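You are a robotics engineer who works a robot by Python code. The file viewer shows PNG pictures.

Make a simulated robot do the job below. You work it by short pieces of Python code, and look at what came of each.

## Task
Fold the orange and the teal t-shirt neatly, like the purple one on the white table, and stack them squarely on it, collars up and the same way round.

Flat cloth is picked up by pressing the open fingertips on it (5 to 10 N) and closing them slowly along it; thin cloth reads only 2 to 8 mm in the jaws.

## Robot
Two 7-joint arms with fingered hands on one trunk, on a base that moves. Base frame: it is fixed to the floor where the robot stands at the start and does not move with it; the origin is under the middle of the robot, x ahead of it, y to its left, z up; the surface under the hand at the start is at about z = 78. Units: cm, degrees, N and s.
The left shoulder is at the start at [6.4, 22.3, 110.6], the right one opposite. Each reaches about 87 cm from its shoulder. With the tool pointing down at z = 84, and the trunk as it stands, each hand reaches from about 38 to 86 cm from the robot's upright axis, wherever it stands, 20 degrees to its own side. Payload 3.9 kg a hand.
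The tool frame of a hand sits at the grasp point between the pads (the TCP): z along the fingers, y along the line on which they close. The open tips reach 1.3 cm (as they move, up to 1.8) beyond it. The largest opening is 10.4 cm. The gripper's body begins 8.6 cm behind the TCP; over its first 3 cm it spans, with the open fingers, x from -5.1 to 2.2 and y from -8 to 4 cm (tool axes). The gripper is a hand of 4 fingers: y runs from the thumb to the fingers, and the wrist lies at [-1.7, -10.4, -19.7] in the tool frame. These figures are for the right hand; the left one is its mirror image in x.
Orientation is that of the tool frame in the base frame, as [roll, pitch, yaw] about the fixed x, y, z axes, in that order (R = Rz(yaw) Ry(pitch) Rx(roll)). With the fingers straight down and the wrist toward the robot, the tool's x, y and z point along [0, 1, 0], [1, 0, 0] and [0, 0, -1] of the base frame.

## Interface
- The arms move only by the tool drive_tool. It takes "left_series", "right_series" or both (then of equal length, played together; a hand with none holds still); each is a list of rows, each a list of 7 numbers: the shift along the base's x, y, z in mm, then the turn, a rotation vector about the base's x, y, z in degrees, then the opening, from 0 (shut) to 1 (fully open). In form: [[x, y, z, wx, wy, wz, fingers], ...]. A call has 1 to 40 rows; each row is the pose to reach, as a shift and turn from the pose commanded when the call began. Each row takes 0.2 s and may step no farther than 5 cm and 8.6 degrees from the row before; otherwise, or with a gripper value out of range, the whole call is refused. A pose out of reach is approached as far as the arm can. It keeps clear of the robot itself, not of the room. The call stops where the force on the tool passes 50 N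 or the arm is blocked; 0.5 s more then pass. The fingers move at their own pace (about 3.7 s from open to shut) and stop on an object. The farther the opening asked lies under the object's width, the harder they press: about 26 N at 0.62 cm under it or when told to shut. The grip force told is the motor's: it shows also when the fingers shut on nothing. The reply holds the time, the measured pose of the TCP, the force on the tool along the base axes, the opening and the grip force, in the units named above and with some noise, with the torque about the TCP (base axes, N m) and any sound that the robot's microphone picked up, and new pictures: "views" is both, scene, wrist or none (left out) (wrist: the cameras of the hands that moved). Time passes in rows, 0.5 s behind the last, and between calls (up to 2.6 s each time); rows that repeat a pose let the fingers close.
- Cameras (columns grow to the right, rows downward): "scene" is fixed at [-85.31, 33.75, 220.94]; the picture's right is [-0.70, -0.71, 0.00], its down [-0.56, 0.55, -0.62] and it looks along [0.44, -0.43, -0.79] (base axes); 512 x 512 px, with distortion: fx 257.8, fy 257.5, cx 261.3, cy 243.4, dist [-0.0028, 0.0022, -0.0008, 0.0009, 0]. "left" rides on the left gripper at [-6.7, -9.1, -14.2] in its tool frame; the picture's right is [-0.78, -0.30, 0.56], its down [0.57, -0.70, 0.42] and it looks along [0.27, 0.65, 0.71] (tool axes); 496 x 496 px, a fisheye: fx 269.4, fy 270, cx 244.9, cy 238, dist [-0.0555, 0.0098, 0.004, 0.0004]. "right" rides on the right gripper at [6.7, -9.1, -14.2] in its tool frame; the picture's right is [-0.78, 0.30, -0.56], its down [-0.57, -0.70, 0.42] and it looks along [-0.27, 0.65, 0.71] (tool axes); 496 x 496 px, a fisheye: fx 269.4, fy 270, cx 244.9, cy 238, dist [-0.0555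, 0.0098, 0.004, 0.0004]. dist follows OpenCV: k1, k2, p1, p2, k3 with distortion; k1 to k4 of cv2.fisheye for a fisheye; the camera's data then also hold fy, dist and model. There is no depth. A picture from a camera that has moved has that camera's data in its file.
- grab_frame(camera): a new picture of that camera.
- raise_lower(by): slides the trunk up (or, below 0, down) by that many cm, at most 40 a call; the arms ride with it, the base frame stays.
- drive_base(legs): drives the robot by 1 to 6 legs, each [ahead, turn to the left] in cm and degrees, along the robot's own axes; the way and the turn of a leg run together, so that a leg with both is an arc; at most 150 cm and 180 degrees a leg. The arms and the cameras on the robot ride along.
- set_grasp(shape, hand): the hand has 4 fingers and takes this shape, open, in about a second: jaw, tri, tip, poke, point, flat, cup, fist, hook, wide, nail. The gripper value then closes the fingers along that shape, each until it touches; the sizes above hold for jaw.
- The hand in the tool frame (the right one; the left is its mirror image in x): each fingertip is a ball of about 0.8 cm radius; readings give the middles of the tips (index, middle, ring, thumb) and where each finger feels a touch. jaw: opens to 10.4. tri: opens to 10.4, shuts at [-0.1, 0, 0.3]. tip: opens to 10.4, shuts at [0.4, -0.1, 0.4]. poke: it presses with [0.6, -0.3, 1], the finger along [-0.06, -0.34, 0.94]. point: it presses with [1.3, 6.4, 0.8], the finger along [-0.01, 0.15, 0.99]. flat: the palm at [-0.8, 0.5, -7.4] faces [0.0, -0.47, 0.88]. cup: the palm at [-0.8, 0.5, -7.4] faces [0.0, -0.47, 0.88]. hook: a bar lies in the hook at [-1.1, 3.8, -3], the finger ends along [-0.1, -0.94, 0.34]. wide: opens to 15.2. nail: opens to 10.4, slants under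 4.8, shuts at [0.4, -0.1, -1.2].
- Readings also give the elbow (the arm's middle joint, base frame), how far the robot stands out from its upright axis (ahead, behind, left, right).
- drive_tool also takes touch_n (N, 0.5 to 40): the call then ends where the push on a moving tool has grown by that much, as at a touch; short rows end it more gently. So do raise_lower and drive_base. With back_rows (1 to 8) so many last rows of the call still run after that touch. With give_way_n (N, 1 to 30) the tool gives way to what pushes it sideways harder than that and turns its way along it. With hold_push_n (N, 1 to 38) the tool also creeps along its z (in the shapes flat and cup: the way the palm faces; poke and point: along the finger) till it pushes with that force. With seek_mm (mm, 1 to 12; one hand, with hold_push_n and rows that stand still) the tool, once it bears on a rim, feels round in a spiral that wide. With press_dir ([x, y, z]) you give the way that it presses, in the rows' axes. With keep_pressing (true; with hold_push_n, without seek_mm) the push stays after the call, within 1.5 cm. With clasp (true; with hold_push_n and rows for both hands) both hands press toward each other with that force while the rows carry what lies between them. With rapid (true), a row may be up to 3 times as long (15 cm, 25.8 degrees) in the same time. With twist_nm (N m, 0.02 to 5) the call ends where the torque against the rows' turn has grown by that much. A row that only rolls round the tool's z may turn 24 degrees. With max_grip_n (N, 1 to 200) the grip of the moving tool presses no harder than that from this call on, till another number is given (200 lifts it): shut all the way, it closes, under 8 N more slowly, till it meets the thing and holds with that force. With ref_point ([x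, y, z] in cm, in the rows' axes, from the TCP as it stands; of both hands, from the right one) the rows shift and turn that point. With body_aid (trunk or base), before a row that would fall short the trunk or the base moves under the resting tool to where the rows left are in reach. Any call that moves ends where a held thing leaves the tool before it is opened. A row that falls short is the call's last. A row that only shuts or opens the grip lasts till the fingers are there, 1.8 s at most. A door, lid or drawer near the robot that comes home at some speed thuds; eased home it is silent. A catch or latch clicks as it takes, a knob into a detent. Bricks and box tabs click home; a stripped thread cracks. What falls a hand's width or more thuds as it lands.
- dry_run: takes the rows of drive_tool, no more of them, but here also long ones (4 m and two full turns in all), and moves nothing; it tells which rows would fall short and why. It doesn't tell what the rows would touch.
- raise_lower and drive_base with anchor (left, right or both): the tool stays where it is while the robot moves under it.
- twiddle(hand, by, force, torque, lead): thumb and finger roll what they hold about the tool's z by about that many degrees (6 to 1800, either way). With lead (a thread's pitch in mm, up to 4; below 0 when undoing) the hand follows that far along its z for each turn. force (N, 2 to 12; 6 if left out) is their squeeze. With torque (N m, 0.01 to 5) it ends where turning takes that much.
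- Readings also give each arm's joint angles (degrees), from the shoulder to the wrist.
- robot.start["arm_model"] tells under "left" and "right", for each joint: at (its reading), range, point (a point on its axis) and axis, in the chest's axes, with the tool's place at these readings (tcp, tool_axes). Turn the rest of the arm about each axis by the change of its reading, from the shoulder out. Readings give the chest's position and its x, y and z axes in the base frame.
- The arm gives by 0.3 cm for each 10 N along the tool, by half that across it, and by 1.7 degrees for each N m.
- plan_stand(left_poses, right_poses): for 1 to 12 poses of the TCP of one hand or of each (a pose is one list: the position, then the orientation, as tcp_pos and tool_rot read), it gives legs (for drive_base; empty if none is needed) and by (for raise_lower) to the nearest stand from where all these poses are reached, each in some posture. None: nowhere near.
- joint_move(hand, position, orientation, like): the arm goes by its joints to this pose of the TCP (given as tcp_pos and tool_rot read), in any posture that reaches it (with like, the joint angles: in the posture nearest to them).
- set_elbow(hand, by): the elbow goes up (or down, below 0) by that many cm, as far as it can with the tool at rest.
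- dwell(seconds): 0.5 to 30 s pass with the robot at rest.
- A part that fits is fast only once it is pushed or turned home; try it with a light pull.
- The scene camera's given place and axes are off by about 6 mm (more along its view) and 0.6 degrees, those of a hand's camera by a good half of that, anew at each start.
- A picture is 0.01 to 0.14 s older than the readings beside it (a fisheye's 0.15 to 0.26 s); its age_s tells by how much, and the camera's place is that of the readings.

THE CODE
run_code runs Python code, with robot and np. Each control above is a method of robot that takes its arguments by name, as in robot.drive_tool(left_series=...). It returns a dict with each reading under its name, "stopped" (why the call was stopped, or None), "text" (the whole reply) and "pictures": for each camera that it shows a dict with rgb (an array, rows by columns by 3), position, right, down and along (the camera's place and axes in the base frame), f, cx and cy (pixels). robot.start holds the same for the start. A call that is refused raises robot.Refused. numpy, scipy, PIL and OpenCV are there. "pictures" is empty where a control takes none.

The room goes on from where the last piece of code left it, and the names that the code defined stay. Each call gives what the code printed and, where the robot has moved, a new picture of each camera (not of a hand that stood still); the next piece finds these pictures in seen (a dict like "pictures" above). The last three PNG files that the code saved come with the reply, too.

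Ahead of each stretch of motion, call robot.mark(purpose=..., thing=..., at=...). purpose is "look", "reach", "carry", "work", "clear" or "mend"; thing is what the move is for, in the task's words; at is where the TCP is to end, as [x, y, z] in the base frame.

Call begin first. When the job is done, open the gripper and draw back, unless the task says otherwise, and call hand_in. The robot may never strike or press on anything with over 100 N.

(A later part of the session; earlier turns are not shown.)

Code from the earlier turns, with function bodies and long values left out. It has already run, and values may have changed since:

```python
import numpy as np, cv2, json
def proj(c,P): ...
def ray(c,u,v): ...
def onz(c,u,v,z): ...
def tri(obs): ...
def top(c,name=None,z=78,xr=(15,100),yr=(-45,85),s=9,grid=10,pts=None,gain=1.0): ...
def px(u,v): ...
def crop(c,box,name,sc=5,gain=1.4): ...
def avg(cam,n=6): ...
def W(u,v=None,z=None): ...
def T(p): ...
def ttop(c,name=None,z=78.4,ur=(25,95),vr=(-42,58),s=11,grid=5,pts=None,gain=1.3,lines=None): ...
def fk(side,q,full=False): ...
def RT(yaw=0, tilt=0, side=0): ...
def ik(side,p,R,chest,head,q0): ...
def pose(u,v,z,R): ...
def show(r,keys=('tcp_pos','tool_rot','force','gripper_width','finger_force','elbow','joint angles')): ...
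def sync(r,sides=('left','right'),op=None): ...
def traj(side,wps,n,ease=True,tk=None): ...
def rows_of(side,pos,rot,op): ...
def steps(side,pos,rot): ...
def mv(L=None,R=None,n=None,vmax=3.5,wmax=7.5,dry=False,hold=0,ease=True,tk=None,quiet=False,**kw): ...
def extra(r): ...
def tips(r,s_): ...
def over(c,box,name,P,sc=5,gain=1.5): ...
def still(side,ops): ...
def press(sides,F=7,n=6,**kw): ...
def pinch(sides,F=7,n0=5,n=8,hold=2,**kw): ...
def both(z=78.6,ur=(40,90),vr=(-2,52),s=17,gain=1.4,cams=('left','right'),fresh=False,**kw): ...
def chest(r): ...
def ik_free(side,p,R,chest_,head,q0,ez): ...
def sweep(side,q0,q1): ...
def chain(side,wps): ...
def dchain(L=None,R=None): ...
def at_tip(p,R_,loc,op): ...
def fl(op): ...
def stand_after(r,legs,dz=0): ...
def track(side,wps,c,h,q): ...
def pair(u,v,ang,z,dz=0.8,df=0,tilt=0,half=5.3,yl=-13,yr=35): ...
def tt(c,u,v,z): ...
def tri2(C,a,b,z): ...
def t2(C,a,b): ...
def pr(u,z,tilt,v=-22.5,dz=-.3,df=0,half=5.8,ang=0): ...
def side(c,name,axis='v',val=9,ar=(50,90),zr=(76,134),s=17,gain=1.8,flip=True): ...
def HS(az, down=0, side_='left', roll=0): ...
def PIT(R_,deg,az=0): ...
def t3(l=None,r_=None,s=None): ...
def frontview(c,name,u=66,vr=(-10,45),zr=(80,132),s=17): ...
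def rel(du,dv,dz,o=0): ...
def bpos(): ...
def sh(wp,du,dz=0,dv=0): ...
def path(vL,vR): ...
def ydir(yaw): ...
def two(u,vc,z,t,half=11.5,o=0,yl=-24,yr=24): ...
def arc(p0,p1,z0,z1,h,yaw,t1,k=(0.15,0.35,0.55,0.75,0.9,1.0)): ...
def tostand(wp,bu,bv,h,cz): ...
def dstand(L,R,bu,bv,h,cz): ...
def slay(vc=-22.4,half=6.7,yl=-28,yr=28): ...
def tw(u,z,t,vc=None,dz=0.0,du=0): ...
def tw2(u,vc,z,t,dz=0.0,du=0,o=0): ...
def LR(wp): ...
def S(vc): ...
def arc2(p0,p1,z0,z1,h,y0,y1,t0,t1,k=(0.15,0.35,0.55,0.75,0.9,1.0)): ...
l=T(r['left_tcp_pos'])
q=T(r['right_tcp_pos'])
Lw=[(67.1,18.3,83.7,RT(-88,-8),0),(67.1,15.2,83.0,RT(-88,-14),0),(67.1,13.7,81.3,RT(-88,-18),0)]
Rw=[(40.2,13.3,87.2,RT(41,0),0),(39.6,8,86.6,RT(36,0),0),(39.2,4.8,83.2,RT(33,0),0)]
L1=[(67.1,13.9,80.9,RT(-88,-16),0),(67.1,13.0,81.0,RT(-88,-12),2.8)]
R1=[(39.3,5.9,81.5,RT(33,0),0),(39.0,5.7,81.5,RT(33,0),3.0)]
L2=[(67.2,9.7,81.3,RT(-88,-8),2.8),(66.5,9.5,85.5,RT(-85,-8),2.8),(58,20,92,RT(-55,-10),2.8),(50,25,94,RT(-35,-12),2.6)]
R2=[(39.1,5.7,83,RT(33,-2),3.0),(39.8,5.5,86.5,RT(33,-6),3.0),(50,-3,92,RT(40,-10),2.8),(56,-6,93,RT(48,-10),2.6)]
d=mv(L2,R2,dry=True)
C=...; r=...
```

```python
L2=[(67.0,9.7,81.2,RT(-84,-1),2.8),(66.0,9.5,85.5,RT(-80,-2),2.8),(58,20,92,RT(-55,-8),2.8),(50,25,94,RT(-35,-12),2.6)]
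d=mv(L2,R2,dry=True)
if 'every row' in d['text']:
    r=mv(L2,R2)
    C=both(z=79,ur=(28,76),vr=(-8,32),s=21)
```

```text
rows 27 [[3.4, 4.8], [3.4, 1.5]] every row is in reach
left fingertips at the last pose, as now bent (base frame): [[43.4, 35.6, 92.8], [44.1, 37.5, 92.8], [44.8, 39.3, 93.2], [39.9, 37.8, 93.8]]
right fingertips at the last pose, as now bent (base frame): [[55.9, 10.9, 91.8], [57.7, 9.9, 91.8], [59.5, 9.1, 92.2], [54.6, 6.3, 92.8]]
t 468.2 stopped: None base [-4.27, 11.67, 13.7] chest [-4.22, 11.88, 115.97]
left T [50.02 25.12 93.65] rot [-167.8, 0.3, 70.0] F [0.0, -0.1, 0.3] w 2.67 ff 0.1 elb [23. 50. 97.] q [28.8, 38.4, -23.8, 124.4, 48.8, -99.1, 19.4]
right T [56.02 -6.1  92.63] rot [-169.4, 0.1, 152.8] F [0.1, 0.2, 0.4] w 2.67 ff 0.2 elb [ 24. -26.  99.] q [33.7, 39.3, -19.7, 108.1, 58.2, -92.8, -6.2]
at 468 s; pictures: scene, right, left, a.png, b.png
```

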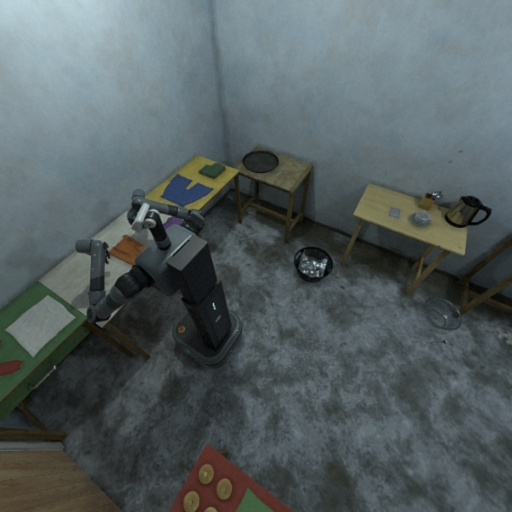

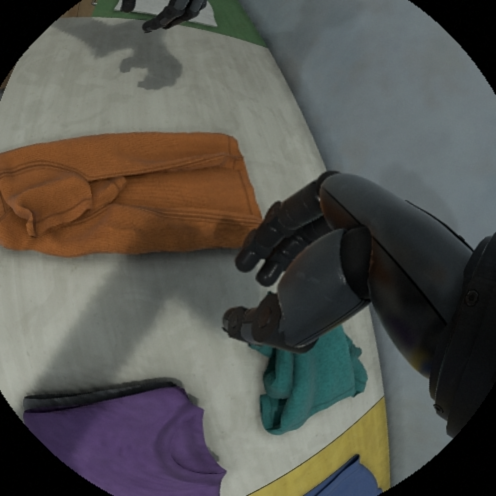

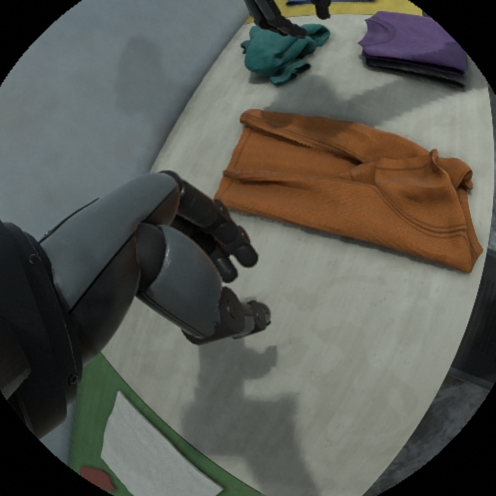

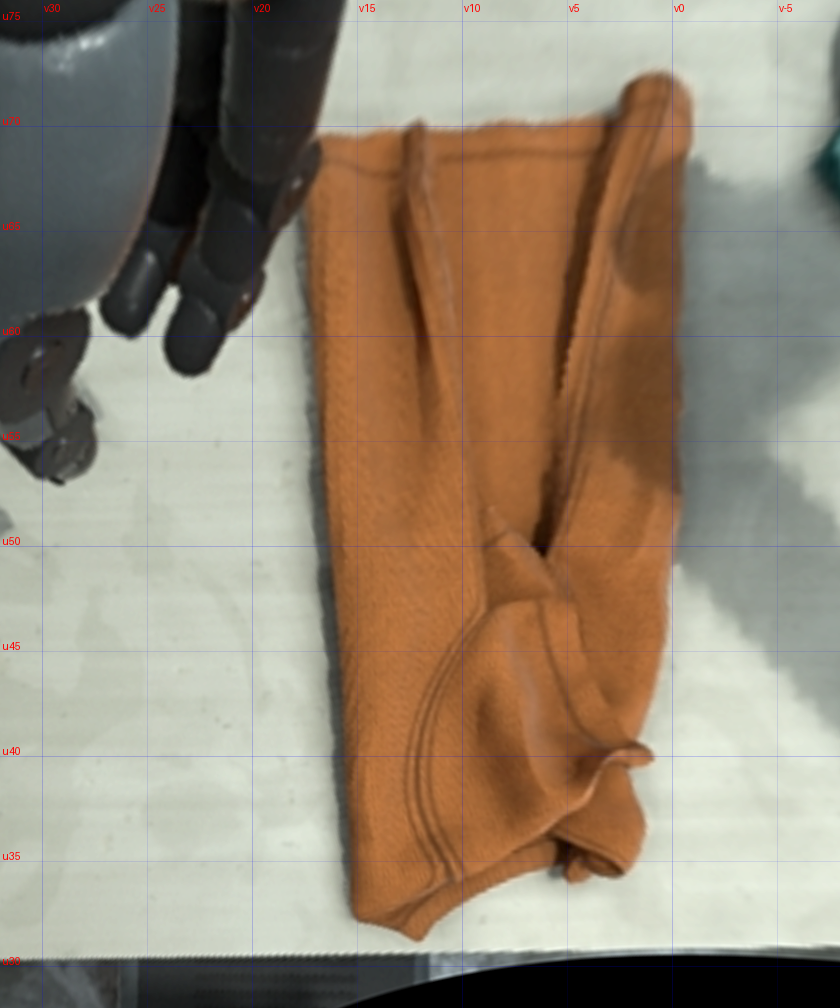

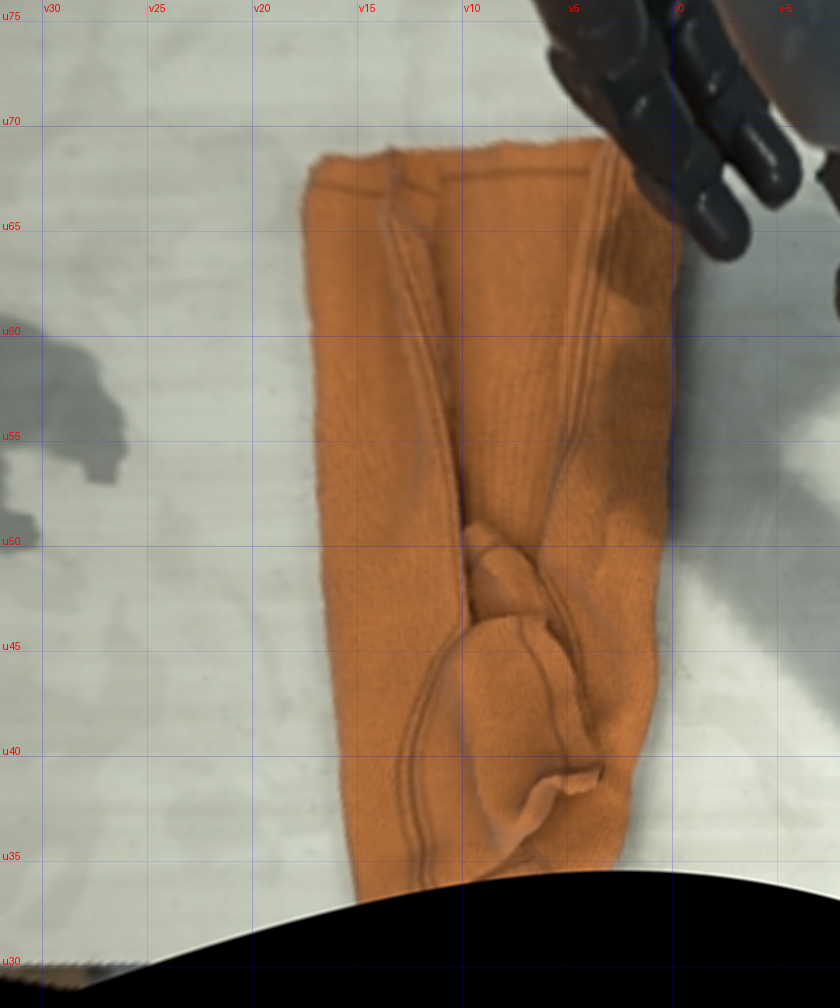

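```python
robot.mark(purpose="reach",thing="orange t-shirt right flap",at=list(W(63.5,3.4,79.5)))
r=mv(None,[(61,1,87,RT(68,-3),2.4),(63.5,3.4,83.5,RT(77,0),2.4)])
TP=[T(p) for p in tips(r,'right')]
C=both(z=79.6,ur=(48,76),vr=(-8,22),s=32,pts=TP)
```

```text
t 470.0 stopped: None base [-4.27, 11.67, 13.7] chest [-4.2, 11.9, 115.97]
left T [50.06 25.11 93.64] rot [-167.7, 0.3, 69.9] F [-0.2, -0.1, 0.3] w 2.67 ff 0.0 elb [23. 50. 97.] q [28.9, 38.4, -23.8, 124.3, 48.8, -99.1, 19.3]
right T [63.48  3.39 83.08] rot [-179.4, -0.1, -178.1] F [0.1, 0.3, 0.3] w 2.46 ff 0.0 elb [ 29. -18. 100.] q [45.9, 25.1, -28.7, 73.8, 69.4, -77.7, -46.3]
at 470 s; pictures: scene, right, a.png, b.png
```

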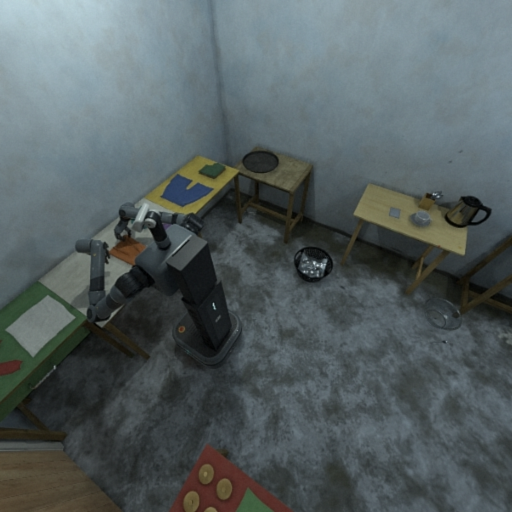

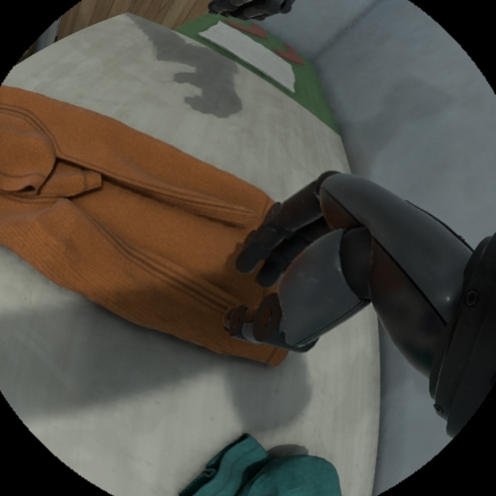

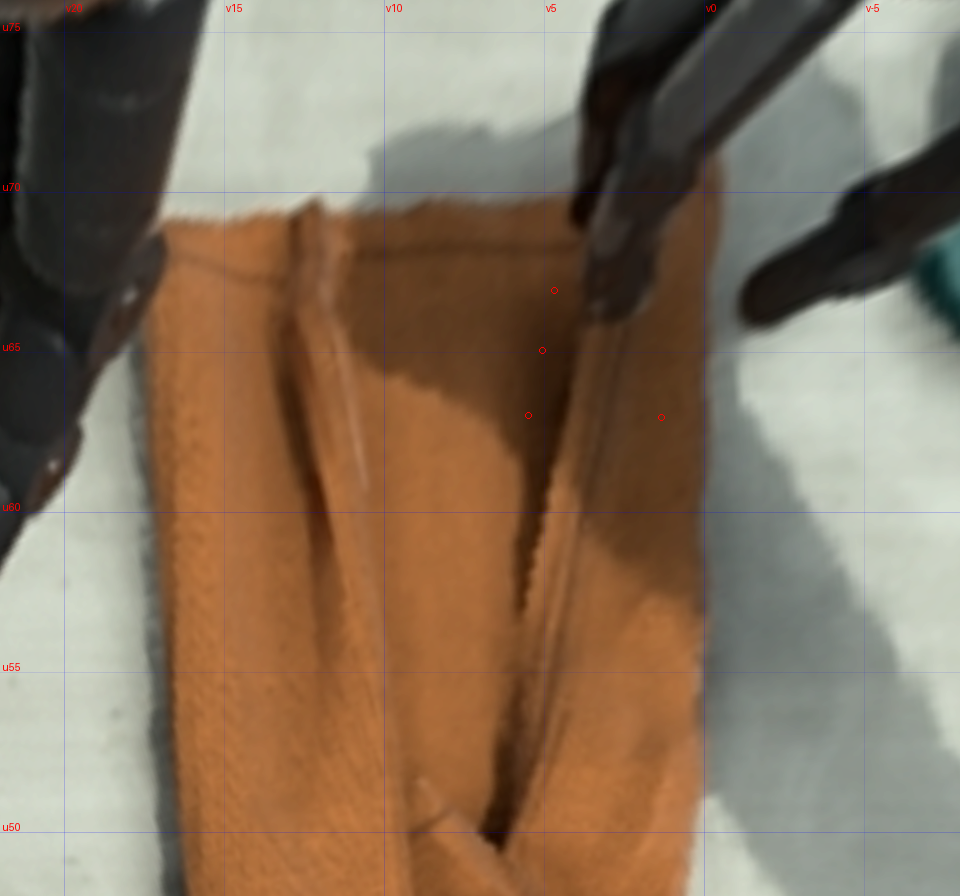

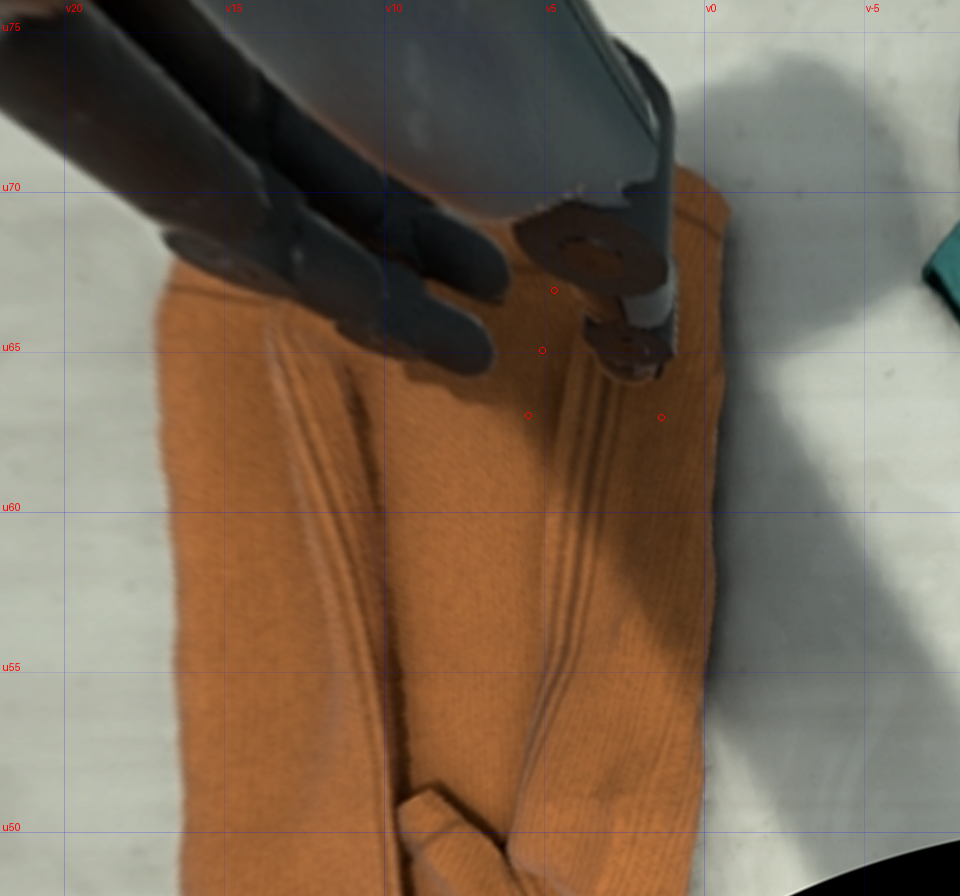

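```python
r=mv(None,[(63.5,3.4,80.0,RT(77,0),2.4)],n=3,quiet=True)
r=pinch(['right'],F=5,n=7);show(r)
q=T(r['right_tcp_pos'])
robot.mark(purpose="work",thing="orange t-shirt right flap",at=list(W(63.5,6.6,80.5)))
if r['right_gripper_width']>0.1:
    r=mv(None,[(q[0],q[1]+0.6,82.2,RT(79,0),0),(q[0]+0.1,q[1]+2.6,82.2,RT(83,-3),0),(q[0]+0.1,q[1]+3.5,80.8,RT(85,-5),0)],n=8)
C=both(z=79.2,ur=(44,76),vr=(-8,22),s=30)
```

```text
t 475.0 stopped: None base [-4.27, 11.67, 13.7] chest [-4.27, 11.87, 115.97]
left T [50.01 25.11 93.68] rot [-167.8, 0.3, 69.9] F [-0.1, -0.1, 0.2] w 2.67 ff 0.0 elb [23. 50. 97.] q [28.9, 38.4, -23.8, 124.3, 48.8, -99.1, 19.3]
right T [63.51  3.33 79.2 ] rot [-179.7, 0.1, -178.1] F [0.2, -0.6, 4.8] w 0.61 ff 25.6 elb [ 29. -17.  99.] q [44.6, 23.3, -29.9, 69.2, 68.7, -73.8, -50.3]
t 477.1 stopped: None base [-4.27, 11.67, 13.7] chest [-4.21, 11.91, 115.94]
left T [50.05 25.12 93.65] rot [-167.7, 0.3, 69.8] F [-0.3, 0.0, 0.4] w 2.67 ff 0.1 elb [23. 50. 97.] q [28.9, 38.4, -23.8, 124.3, 48.8, -99.1, 19.3]
right T [63.61  6.84 80.61] rot [-174.7, 0.0, -170.0] F [0.2, 0.2, 0.6] w 0.17 ff 26.2 elb [ 31. -14. 101.] q [51.9, 19.1, -34.1, 63.1, 68.7, -78.3, -53.3]
at 477 s; pictures: scene, right, a.png, b.png
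```

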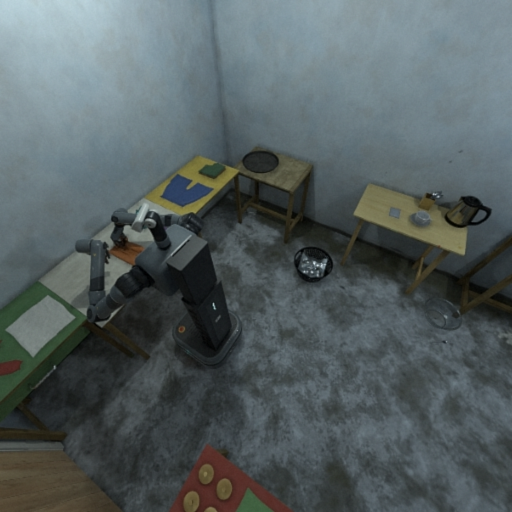

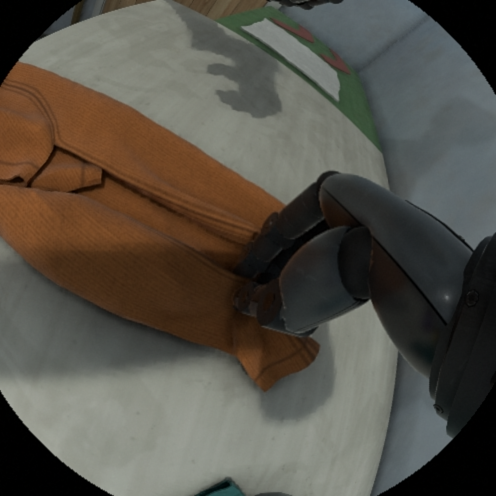

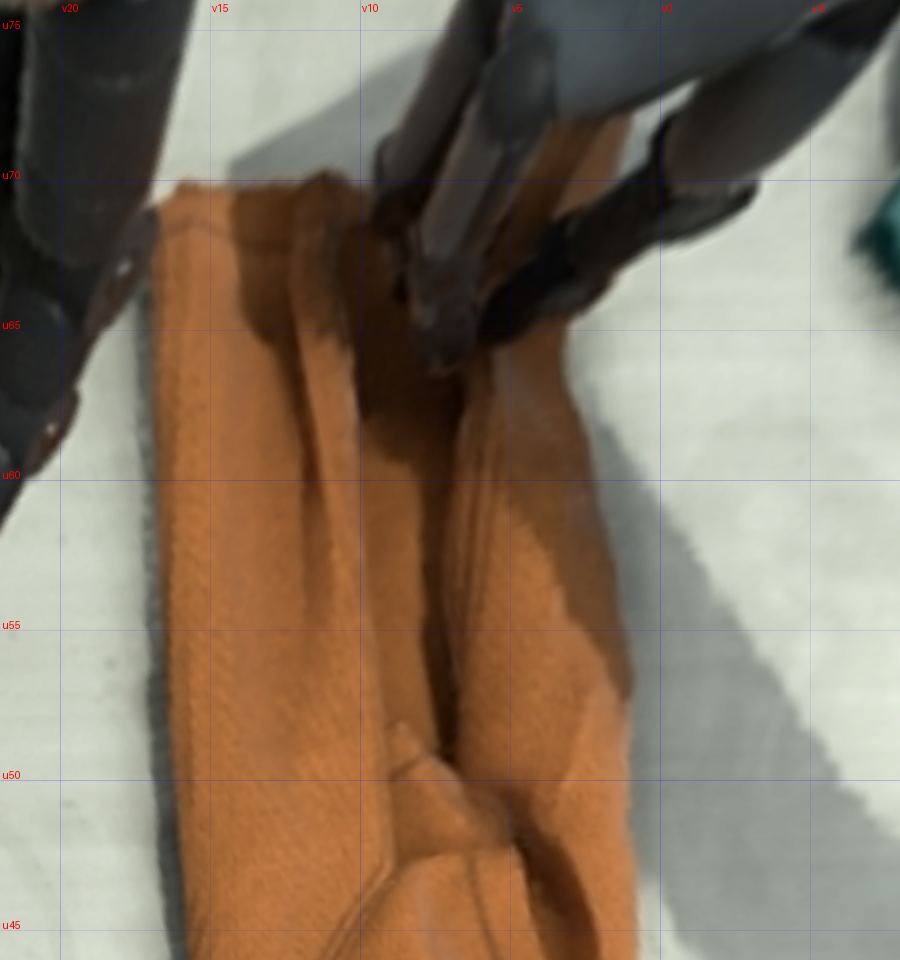

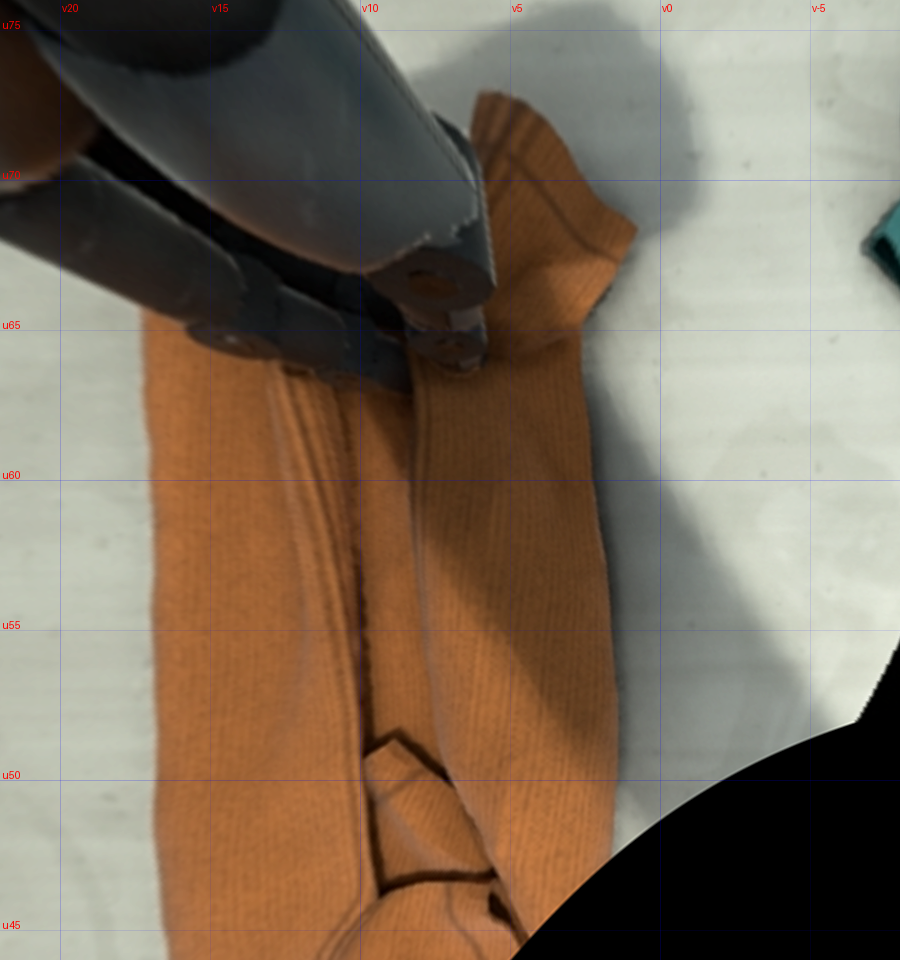

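```python
robot.mark(purpose="clear",thing="orange t-shirt",at=list(W(48,-3,93)))
r=mv(None,[(63.6,6.1,79.9,RT(85,-3),0),(63.6,5.9,79.8,RT(85,0),3.2)],n=7,hold=3,quiet=True)
R2=[(63.6,5.9,84.5,RT(83,0),3.2),(56,1,91,RT(55,-8),2.8),(47,-4,93,RT(33,-14),2.6)]
L2=[(50,25,93.6,RT(-35,-12),2.6),(48,24,93.5,RT(-33,-13),2.6),(46,22,93,RT(-30,-14),2.6)]
d=mv(L2,R2,dry=True)
if 'every row' in d['text']:
    r=mv(L2,R2)
    C=both(z=79.2,ur=(28,76),vr=(-8,32),s=21)
```

```text
rows 15 [[0.7, 0.7], [3.4, 7.4]] every row is in reach
left fingertips at the last pose, as now bent (base frame): [[40.4, 31.8, 91.7], [40.9, 33.8, 91.7], [41.6, 35.6, 92.1], [36.6, 33.8, 92.9]]
right fingertips at the last pose, as now bent (base frame): [[47.2, 10.3, 91.8], [48.7, 9.1, 91.8], [50.4, 7.7, 92.2], [44.8, 6.3, 93.1]]
t 482.8 stopped: None base [-4.27, 11.67, 13.7] chest [-4.23, 11.87, 115.94]
left T [45.98 22.1  92.61] rot [-165.8, 0.3, 75.1] F [-0.2, -0.1, 0.0] w 2.67 ff 0.0 elb [23. 49. 96.] q [27.2, 36.2, -29.6, 130.4, 43.0, -103.3, 30.4]
right T [47.02 -4.02 92.81] rot [-166.0, -0.2, 137.8] F [0.2, 0.5, 0.7] w 2.75 ff 0.1 elb [ 19. -27.  96.] q [23.4, 39.6, -20.5, 128.8, 49.1, -101.4, 17.8]
at 483 s; pictures: scene, right, left, a.png, b.png
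```

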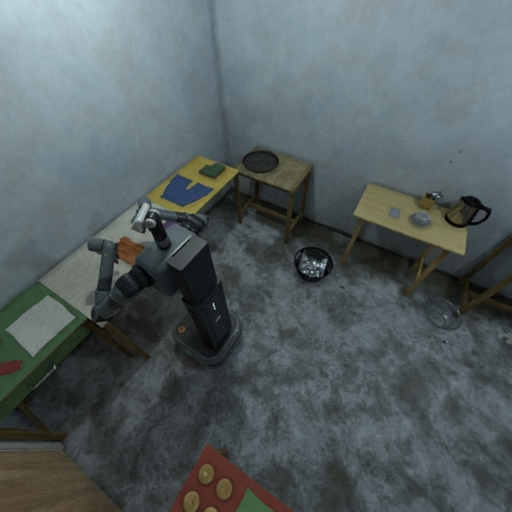

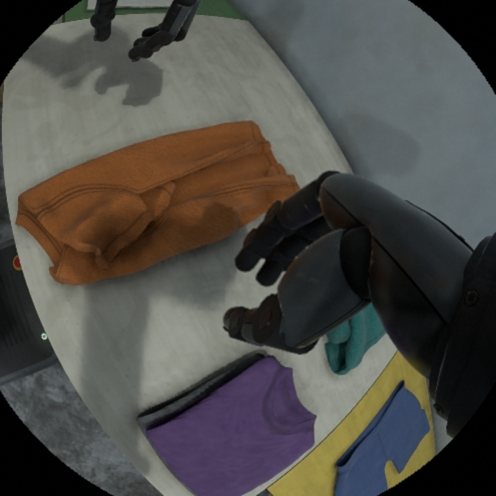

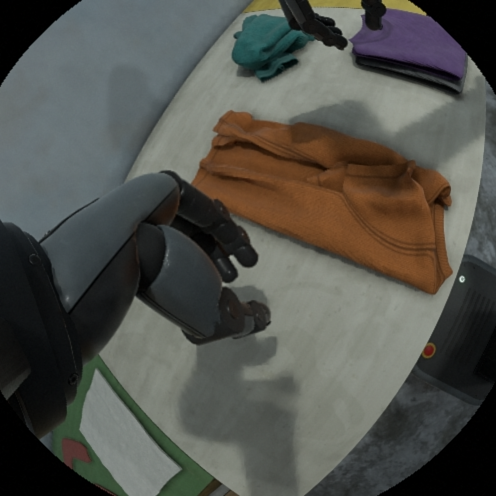

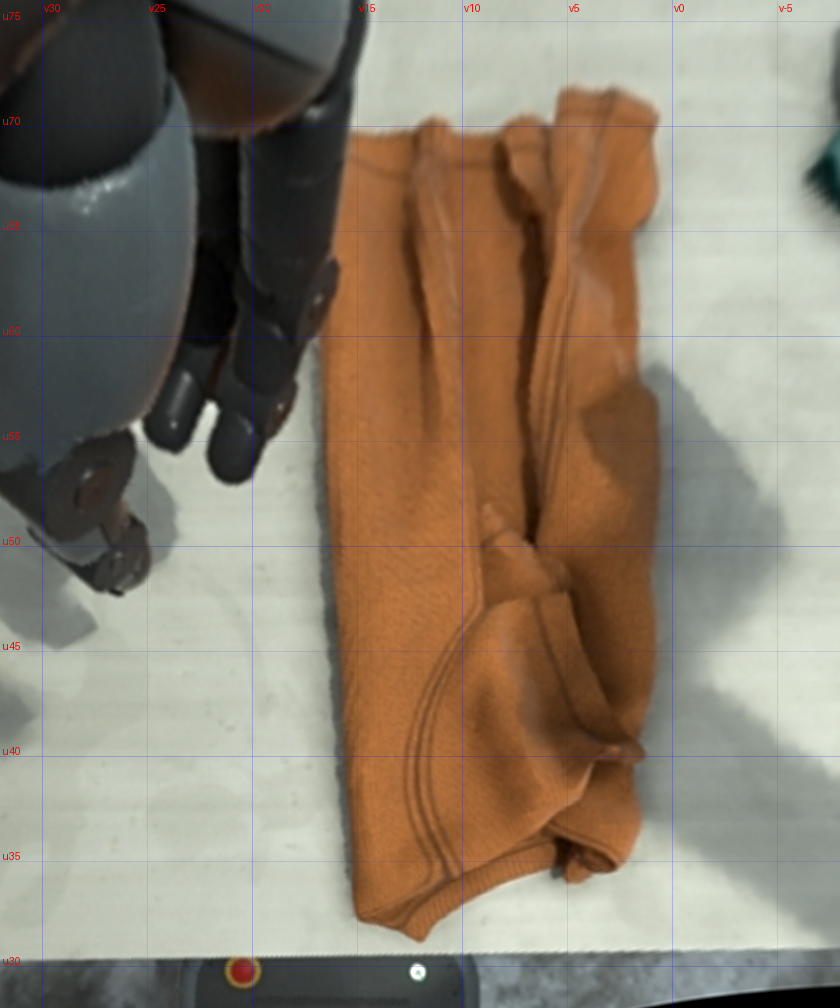

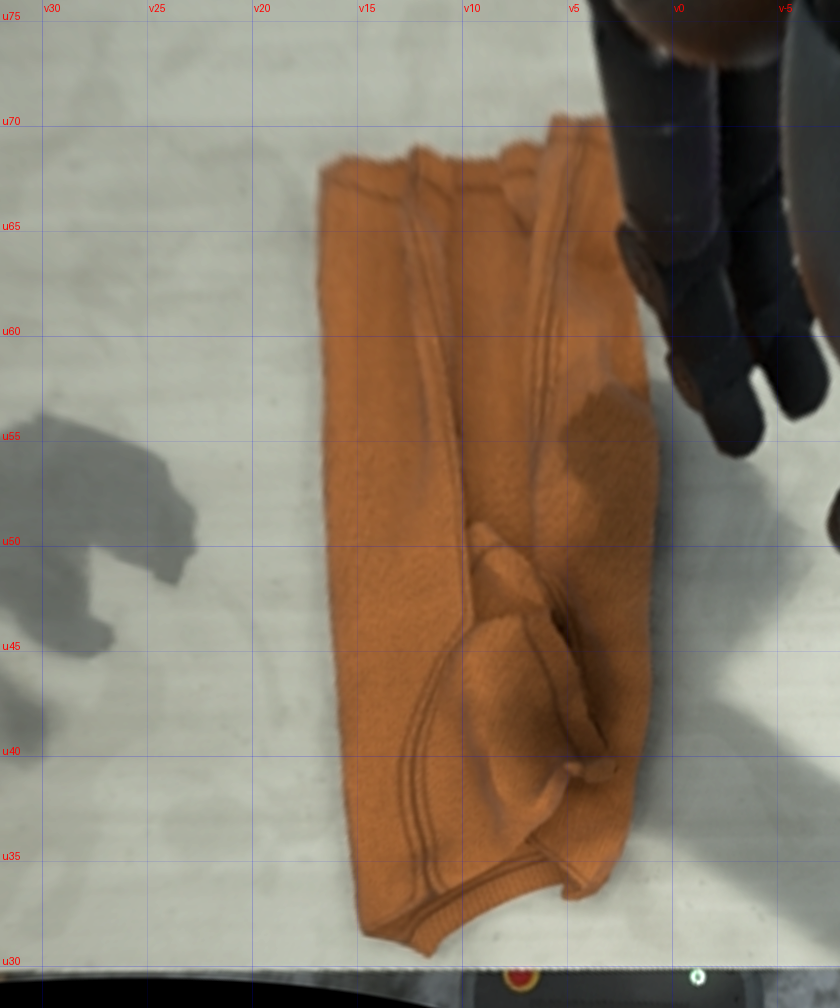

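```python
def HFp(lean=6,yl=-26,yr=26):
    L=[(33.5,13.1,84,RT(yl,0,lean),2.9),(33.5,13.1,79.7,RT(yl,0,lean),2.9),(35,14.5,85,RT(yl,-4,lean),0),(42,15,92.5,RT(yl,-5,0),0),(52,15.3,95.5,RT(yl,-5,0),0),(62,15.3,91,RT(yl,-10),0),(68,15.3,82.5,RT(yl,-15),0),(72,15.3,82.5,RT(yl,-12),2.6)]
    R=[(35.2,3.4,84,RT(yr,0,-lean),2.9),(35.2,3.4,79.2,RT(yr,0,-lean),2.9),(35,2.2,85,RT(yr,-4,-lean),0),(42,2,92.5,RT(yr,-5,0),0),(52,2,95.5,RT(yr,-5),0),(62,2,91,RT(yr,-10),0),(68,2,82.5,RT(yr,-15),0),(72,2,82.5,RT(yr,-12),2.6)]
    return L,R
print(np.round(T(W(0,0,0)+RT(-26,0,6)@np.array([0,0,-10.])),2))
for lean in (0,6,-6):
  for st in ((-1.1,12.4,-1.2,115.9),(-3,12.4,-1.2,115.9),(-3,12.4,-1.2,112),(-5,12.4,-1.2,112)):
    print(lean,st,dstand(*HFp(lean),*st))
```

```text
[-0.46 -0.94  9.95]
0 (-1.1, 12.4, -1.2, 115.9) ['every row is in reach']
0 (-3, 12.4, -1.2, 115.9) ['every row is in reach']
0 (-3, 12.4, -1.2, 112) ['every row is in reach']
0 (-5, 12.4, -1.2, 112) ['left hand would fall short: row 8 (row 8: the arm is stretched; short by 1.5 cm and 1.0 degrees; the last pose is in reach with the trunk moved by -10', 'right hand would fall short: row 8 (row 8: the arm is stretched; short by 0.7 cm and 0.0 degrees; the last pose is in reach with the trunk moved by -5']
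6 (-1.1, 12.4, -1.2, 115.9) ['every row is in reach']
6 (-3, 12.4, -1.2, 115.9) ['every row is in reach']
6 (-3, 12.4, -1.2, 112) ['every row is in reach']
6 (-5, 12.4, -1.2, 112) ['left hand would fall short: row 8 (row 8: the arm is stretched; short by 1.5 cm and 1.0 degrees; the last pose is in reach with the trunk moved by -10', 'right hand would fall short: row 8 (row 8: the arm is stretched; short by 0.7 cm and 0.0 degrees; the last pose is in reach with the trunk moved by -5']
-6 (-1.1, 12.4, -1.2, 115.9) ['every row is in reach']
-6 (-3, 12.4, -1.2, 115.9) ['every row is in reach']
-6 (-3, 12.4, -1.2, 112) ['every row is in reach']
-6 (-5, 12.4, -1.2, 112) ['left hand would fall short: row 8 (row 8: the arm is stretched; short by 1.5 cm and 1.0 degrees; the last pose is in reach with the trunk moved by -10', 'right hand would fall short: row 8 (row 8: the arm is stretched; short by 0.7 cm and 0.0 degrees; the last pose is in reach with the trunk moved by -5']
at 483 s; pictures: scene
```

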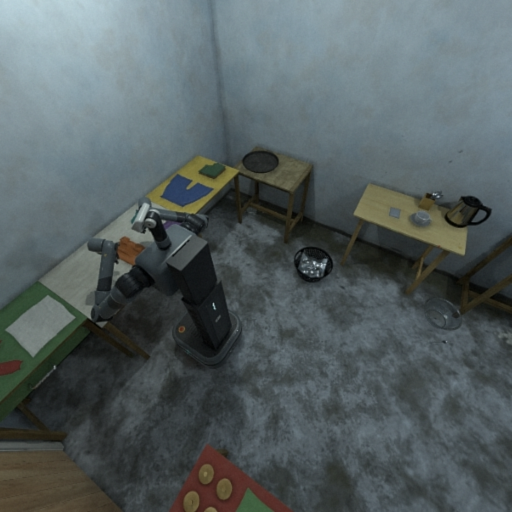

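```python
robot.mark(purpose="reach",thing="orange t-shirt shoulders",at=list(W(33,13.8,80)))
YL,YR=-36,34
pL=np.array([31.1,15.1])+2.25*ydir(YL);pR=np.array([33.3,2.2])+2.25*ydir(YR);print(pL,pR)
RLp,RRp=RT(YL,0,-4),RT(YR,0,4)
L0=[(39,18,88,RT(-33,-10,-2),2.9),(pL[0],pL[1],83.5,RT(YL,-3,-4),2.9)];R0=[(41,-0.5,88,RT(34,-10,2),2.9),(pR[0],pR[1],84,RT(YR,-3,4),2.9)]
d=mv(L0,R0,dry=True)
if 'every row' in d['text']:
    r=mv(L0,R0)
    TP=[T(p) for s_ in ('left','right') for p in tips(r,s_)]
    C=both(z=79.0,ur=(26,50),vr=(-6,24),s=32,pts=TP)
```

```text
[32.92028824 13.77748318] [35.16533454  3.45818403]
rows 7 [[3.3, 2.7], [3.0, 2.5]] every row is in reach
left fingertips at the last pose, as now bent (base frame): [[29.8, 20.3, 82.7], [30.6, 22.1, 82.5], [31.4, 24.0, 82.8], [26.2, 22.7, 83.0]]
right fingertips at the last pose, as now bent (base frame): [[33.7, 14.5, 83.3], [35.2, 13.2, 83.2], [36.8, 11.9, 83.4], [31.6, 10.7, 83.6]]
t 484.7 stopped: None base [-4.27, 11.67, 13.7] chest [-4.2, 11.88, 115.92]
left T [32.9  13.83 83.15] rot [-176.7, 4.3, 69.1] F [-0.3, 0.2, 0.2] w 2.84 ff 0.1 elb [11. 51. 92.] q [5.1, 38.3, -55.5, 143.4, 9.8, -81.1, 37.0]
right T [35.14  3.36 83.72] rot [-176.8, -4.1, 138.9] F [0.4, 0.1, 0.5] w 2.93 ff 0.1 elb [  1. -17.  88.] q [-13.6, 18.1, -32.6, 143.8, 11.6, -88.3, 4.1]
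at 485 s; pictures: scene, right, left, a.png, b.png
```

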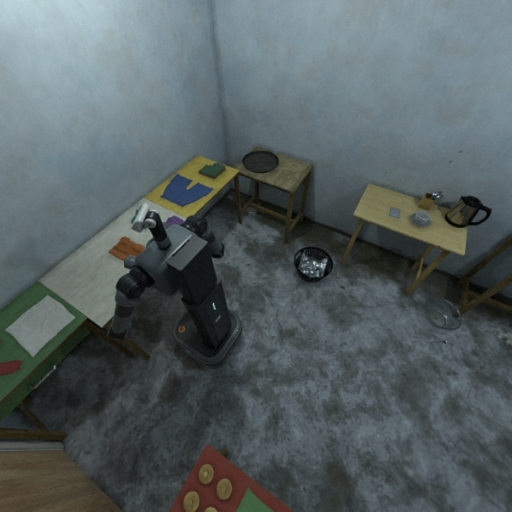

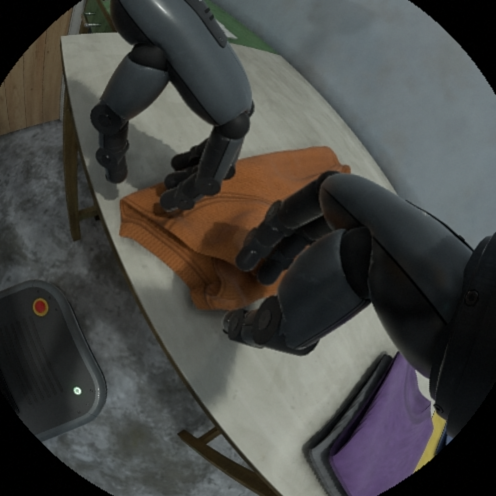

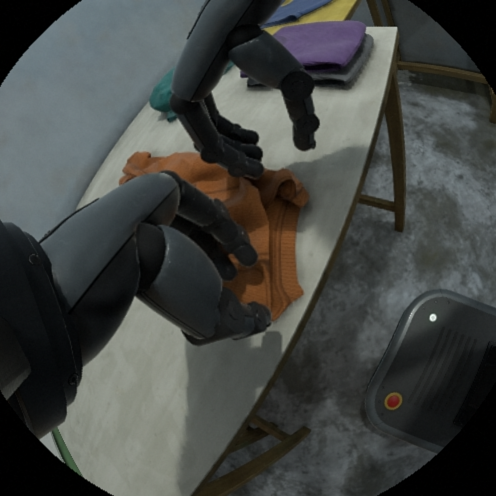

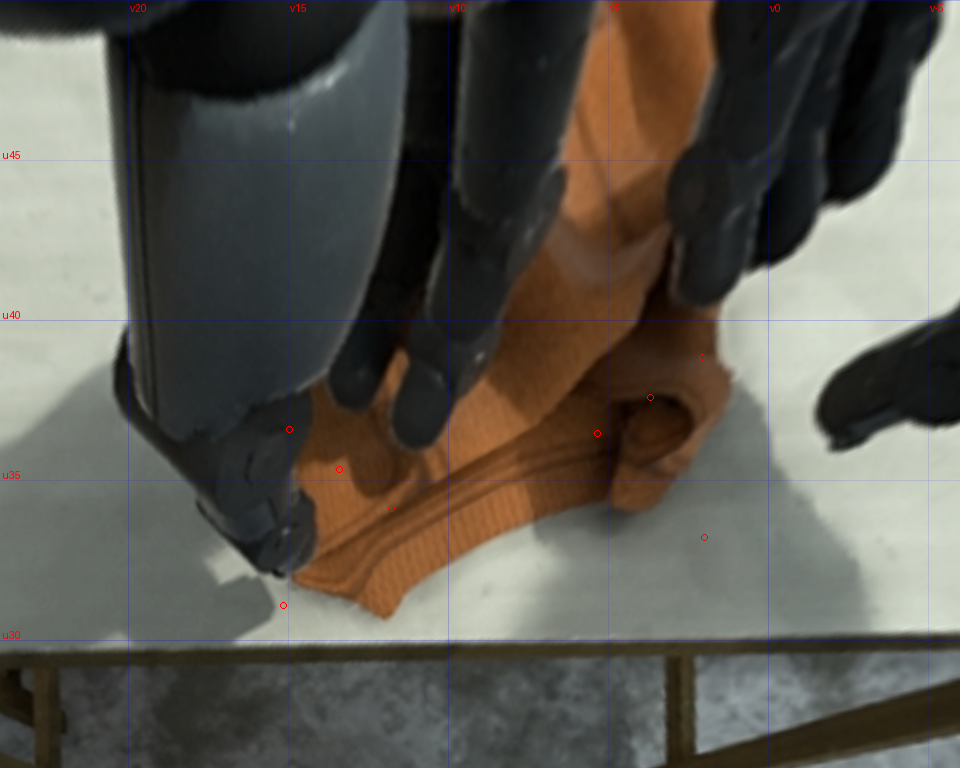

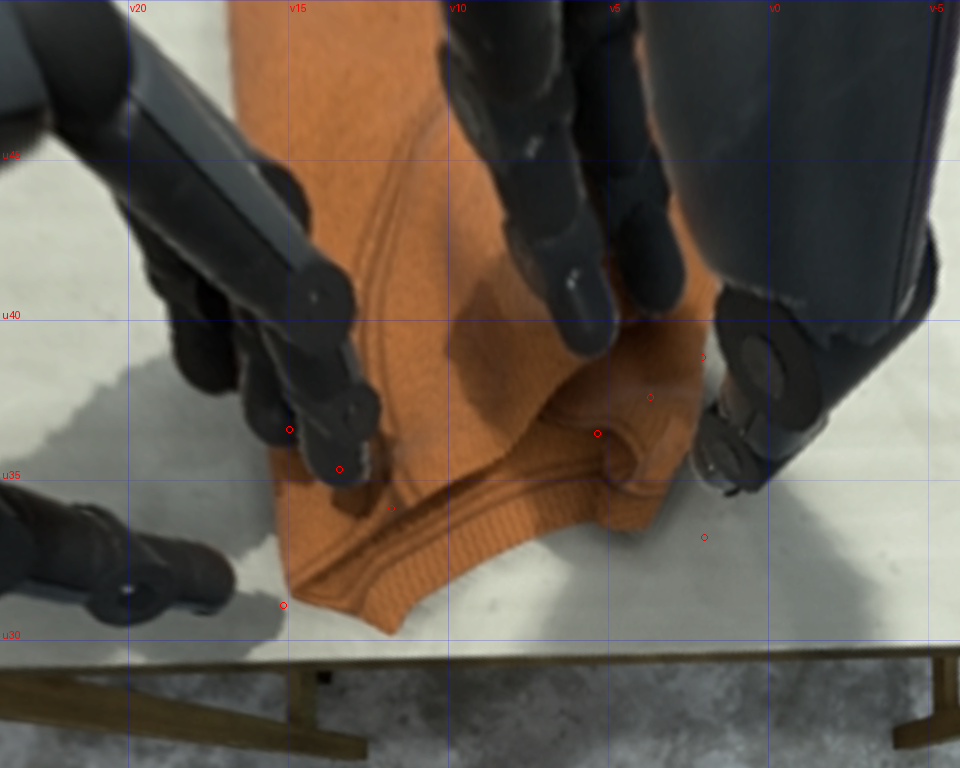

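```python
r=mv([(pL[0]+0.1,pL[1]-0.2,80.4,RLp,2.9)],[(pR[0]+0.2,pR[1]+0.3,79.9,RRp,2.9)],n=4,quiet=True)
r=pinch(['left','right'],F=7.5,n=8);show(r)
l=T(r['left_tcp_pos']);q=T(r['right_tcp_pos'])
robot.mark(purpose="work",thing="orange t-shirt half fold",at=list(W(68,15,82.5)))
Lw=[(l[0]+1.2,l[1]+0.5,83,RT(-34,-5,-3),0),(37.5,15,88,RT(-30,-9,0),0)]
Rw=[(q[0]-0.3,q[1]-0.7,82.6,RT(32,-5,3),0),(37.5,2.3,87.4,RT(29,-9,0),0)]
d=mv(Lw,Rw,dry=True,vmax=1.6)
if 'every row' in d['text']:
    r=mv(Lw,Rw,vmax=1.6)
    C={k:avg(k,2) for k in ('left','right')}
    crop(C['right'],(40,90,340,380),'a.png',sc=3.2,gain=1.9);crop(C['left'],(156,90,456,380),'b.png',sc=3.2,gain=1.9)
```

```text
t 490.4 stopped: None base [-4.27, 11.67, 13.7] chest [-4.31, 11.87, 115.9]
left T [33.08 13.59 79.81] rot [179.8, 4.1, 68.8] F [2.1, -1.7, 7.4] w 0.55 ff 26.2 elb [ 9. 51. 92.] q [0.8, 39.9, -57.5, 139.3, 3.5, -70.6, 36.5]
right T [35.36  3.84 79.42] rot [179.6, -4.0, 139.0] F [0.2, 1.8, 8.8] w 0.49 ff 26.0 elb [ -2. -18.  89.] q [-19.2, 19.8, -33.7, 139.1, 9.8, -74.8, 1.6]
rows 9 [[1.5, 1.7], [1.4, 1.6]] every row is in reach
left fingertips at the last pose, as now bent (base frame): [[32.8, 23.3, 87.1], [33.3, 25.0, 87.3], [33.7, 26.9, 87.3], [32.6, 24.2, 87.7]]
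right fingertips at the last pose, as now bent (base frame): [[35.7, 13.0, 86.5], [37.1, 11.6, 86.6], [38.1, 9.9, 87.0], [35.3, 11.5, 87.1]]
left resync, off by 0.67
right resync, off by 0.52
t 492.9 stopped: stopped in row 9 (left hand): the held thing left the tool; the commanded pose is now the measured one base [-4.27, 11.67, 13.7] chest [-4.17, 11.89, 115.86]
left T [37.31 15.04 87.36] rot [-170.4, 0.5, 75.0] F [-0.2, -0.2, -0.2] w 0.0 ff 6.4 elb [17. 47. 92.] q [16.6, 30.9, -48.4, 139.8, 19.3, -99.2, 39.0]
right T [37.41  2.3  86.89] rot [-170.6, 0.0, 134.1] F [0.4, 0.4, 0.3] w 0.35 ff 26.1 elb [  7. -16.  88.] q [-1.7, 15.0, -32.2, 141.2, 9.4, -103.6, 10.1]
at 493 s; pictures: scene, right, left, a.png, b.png
```

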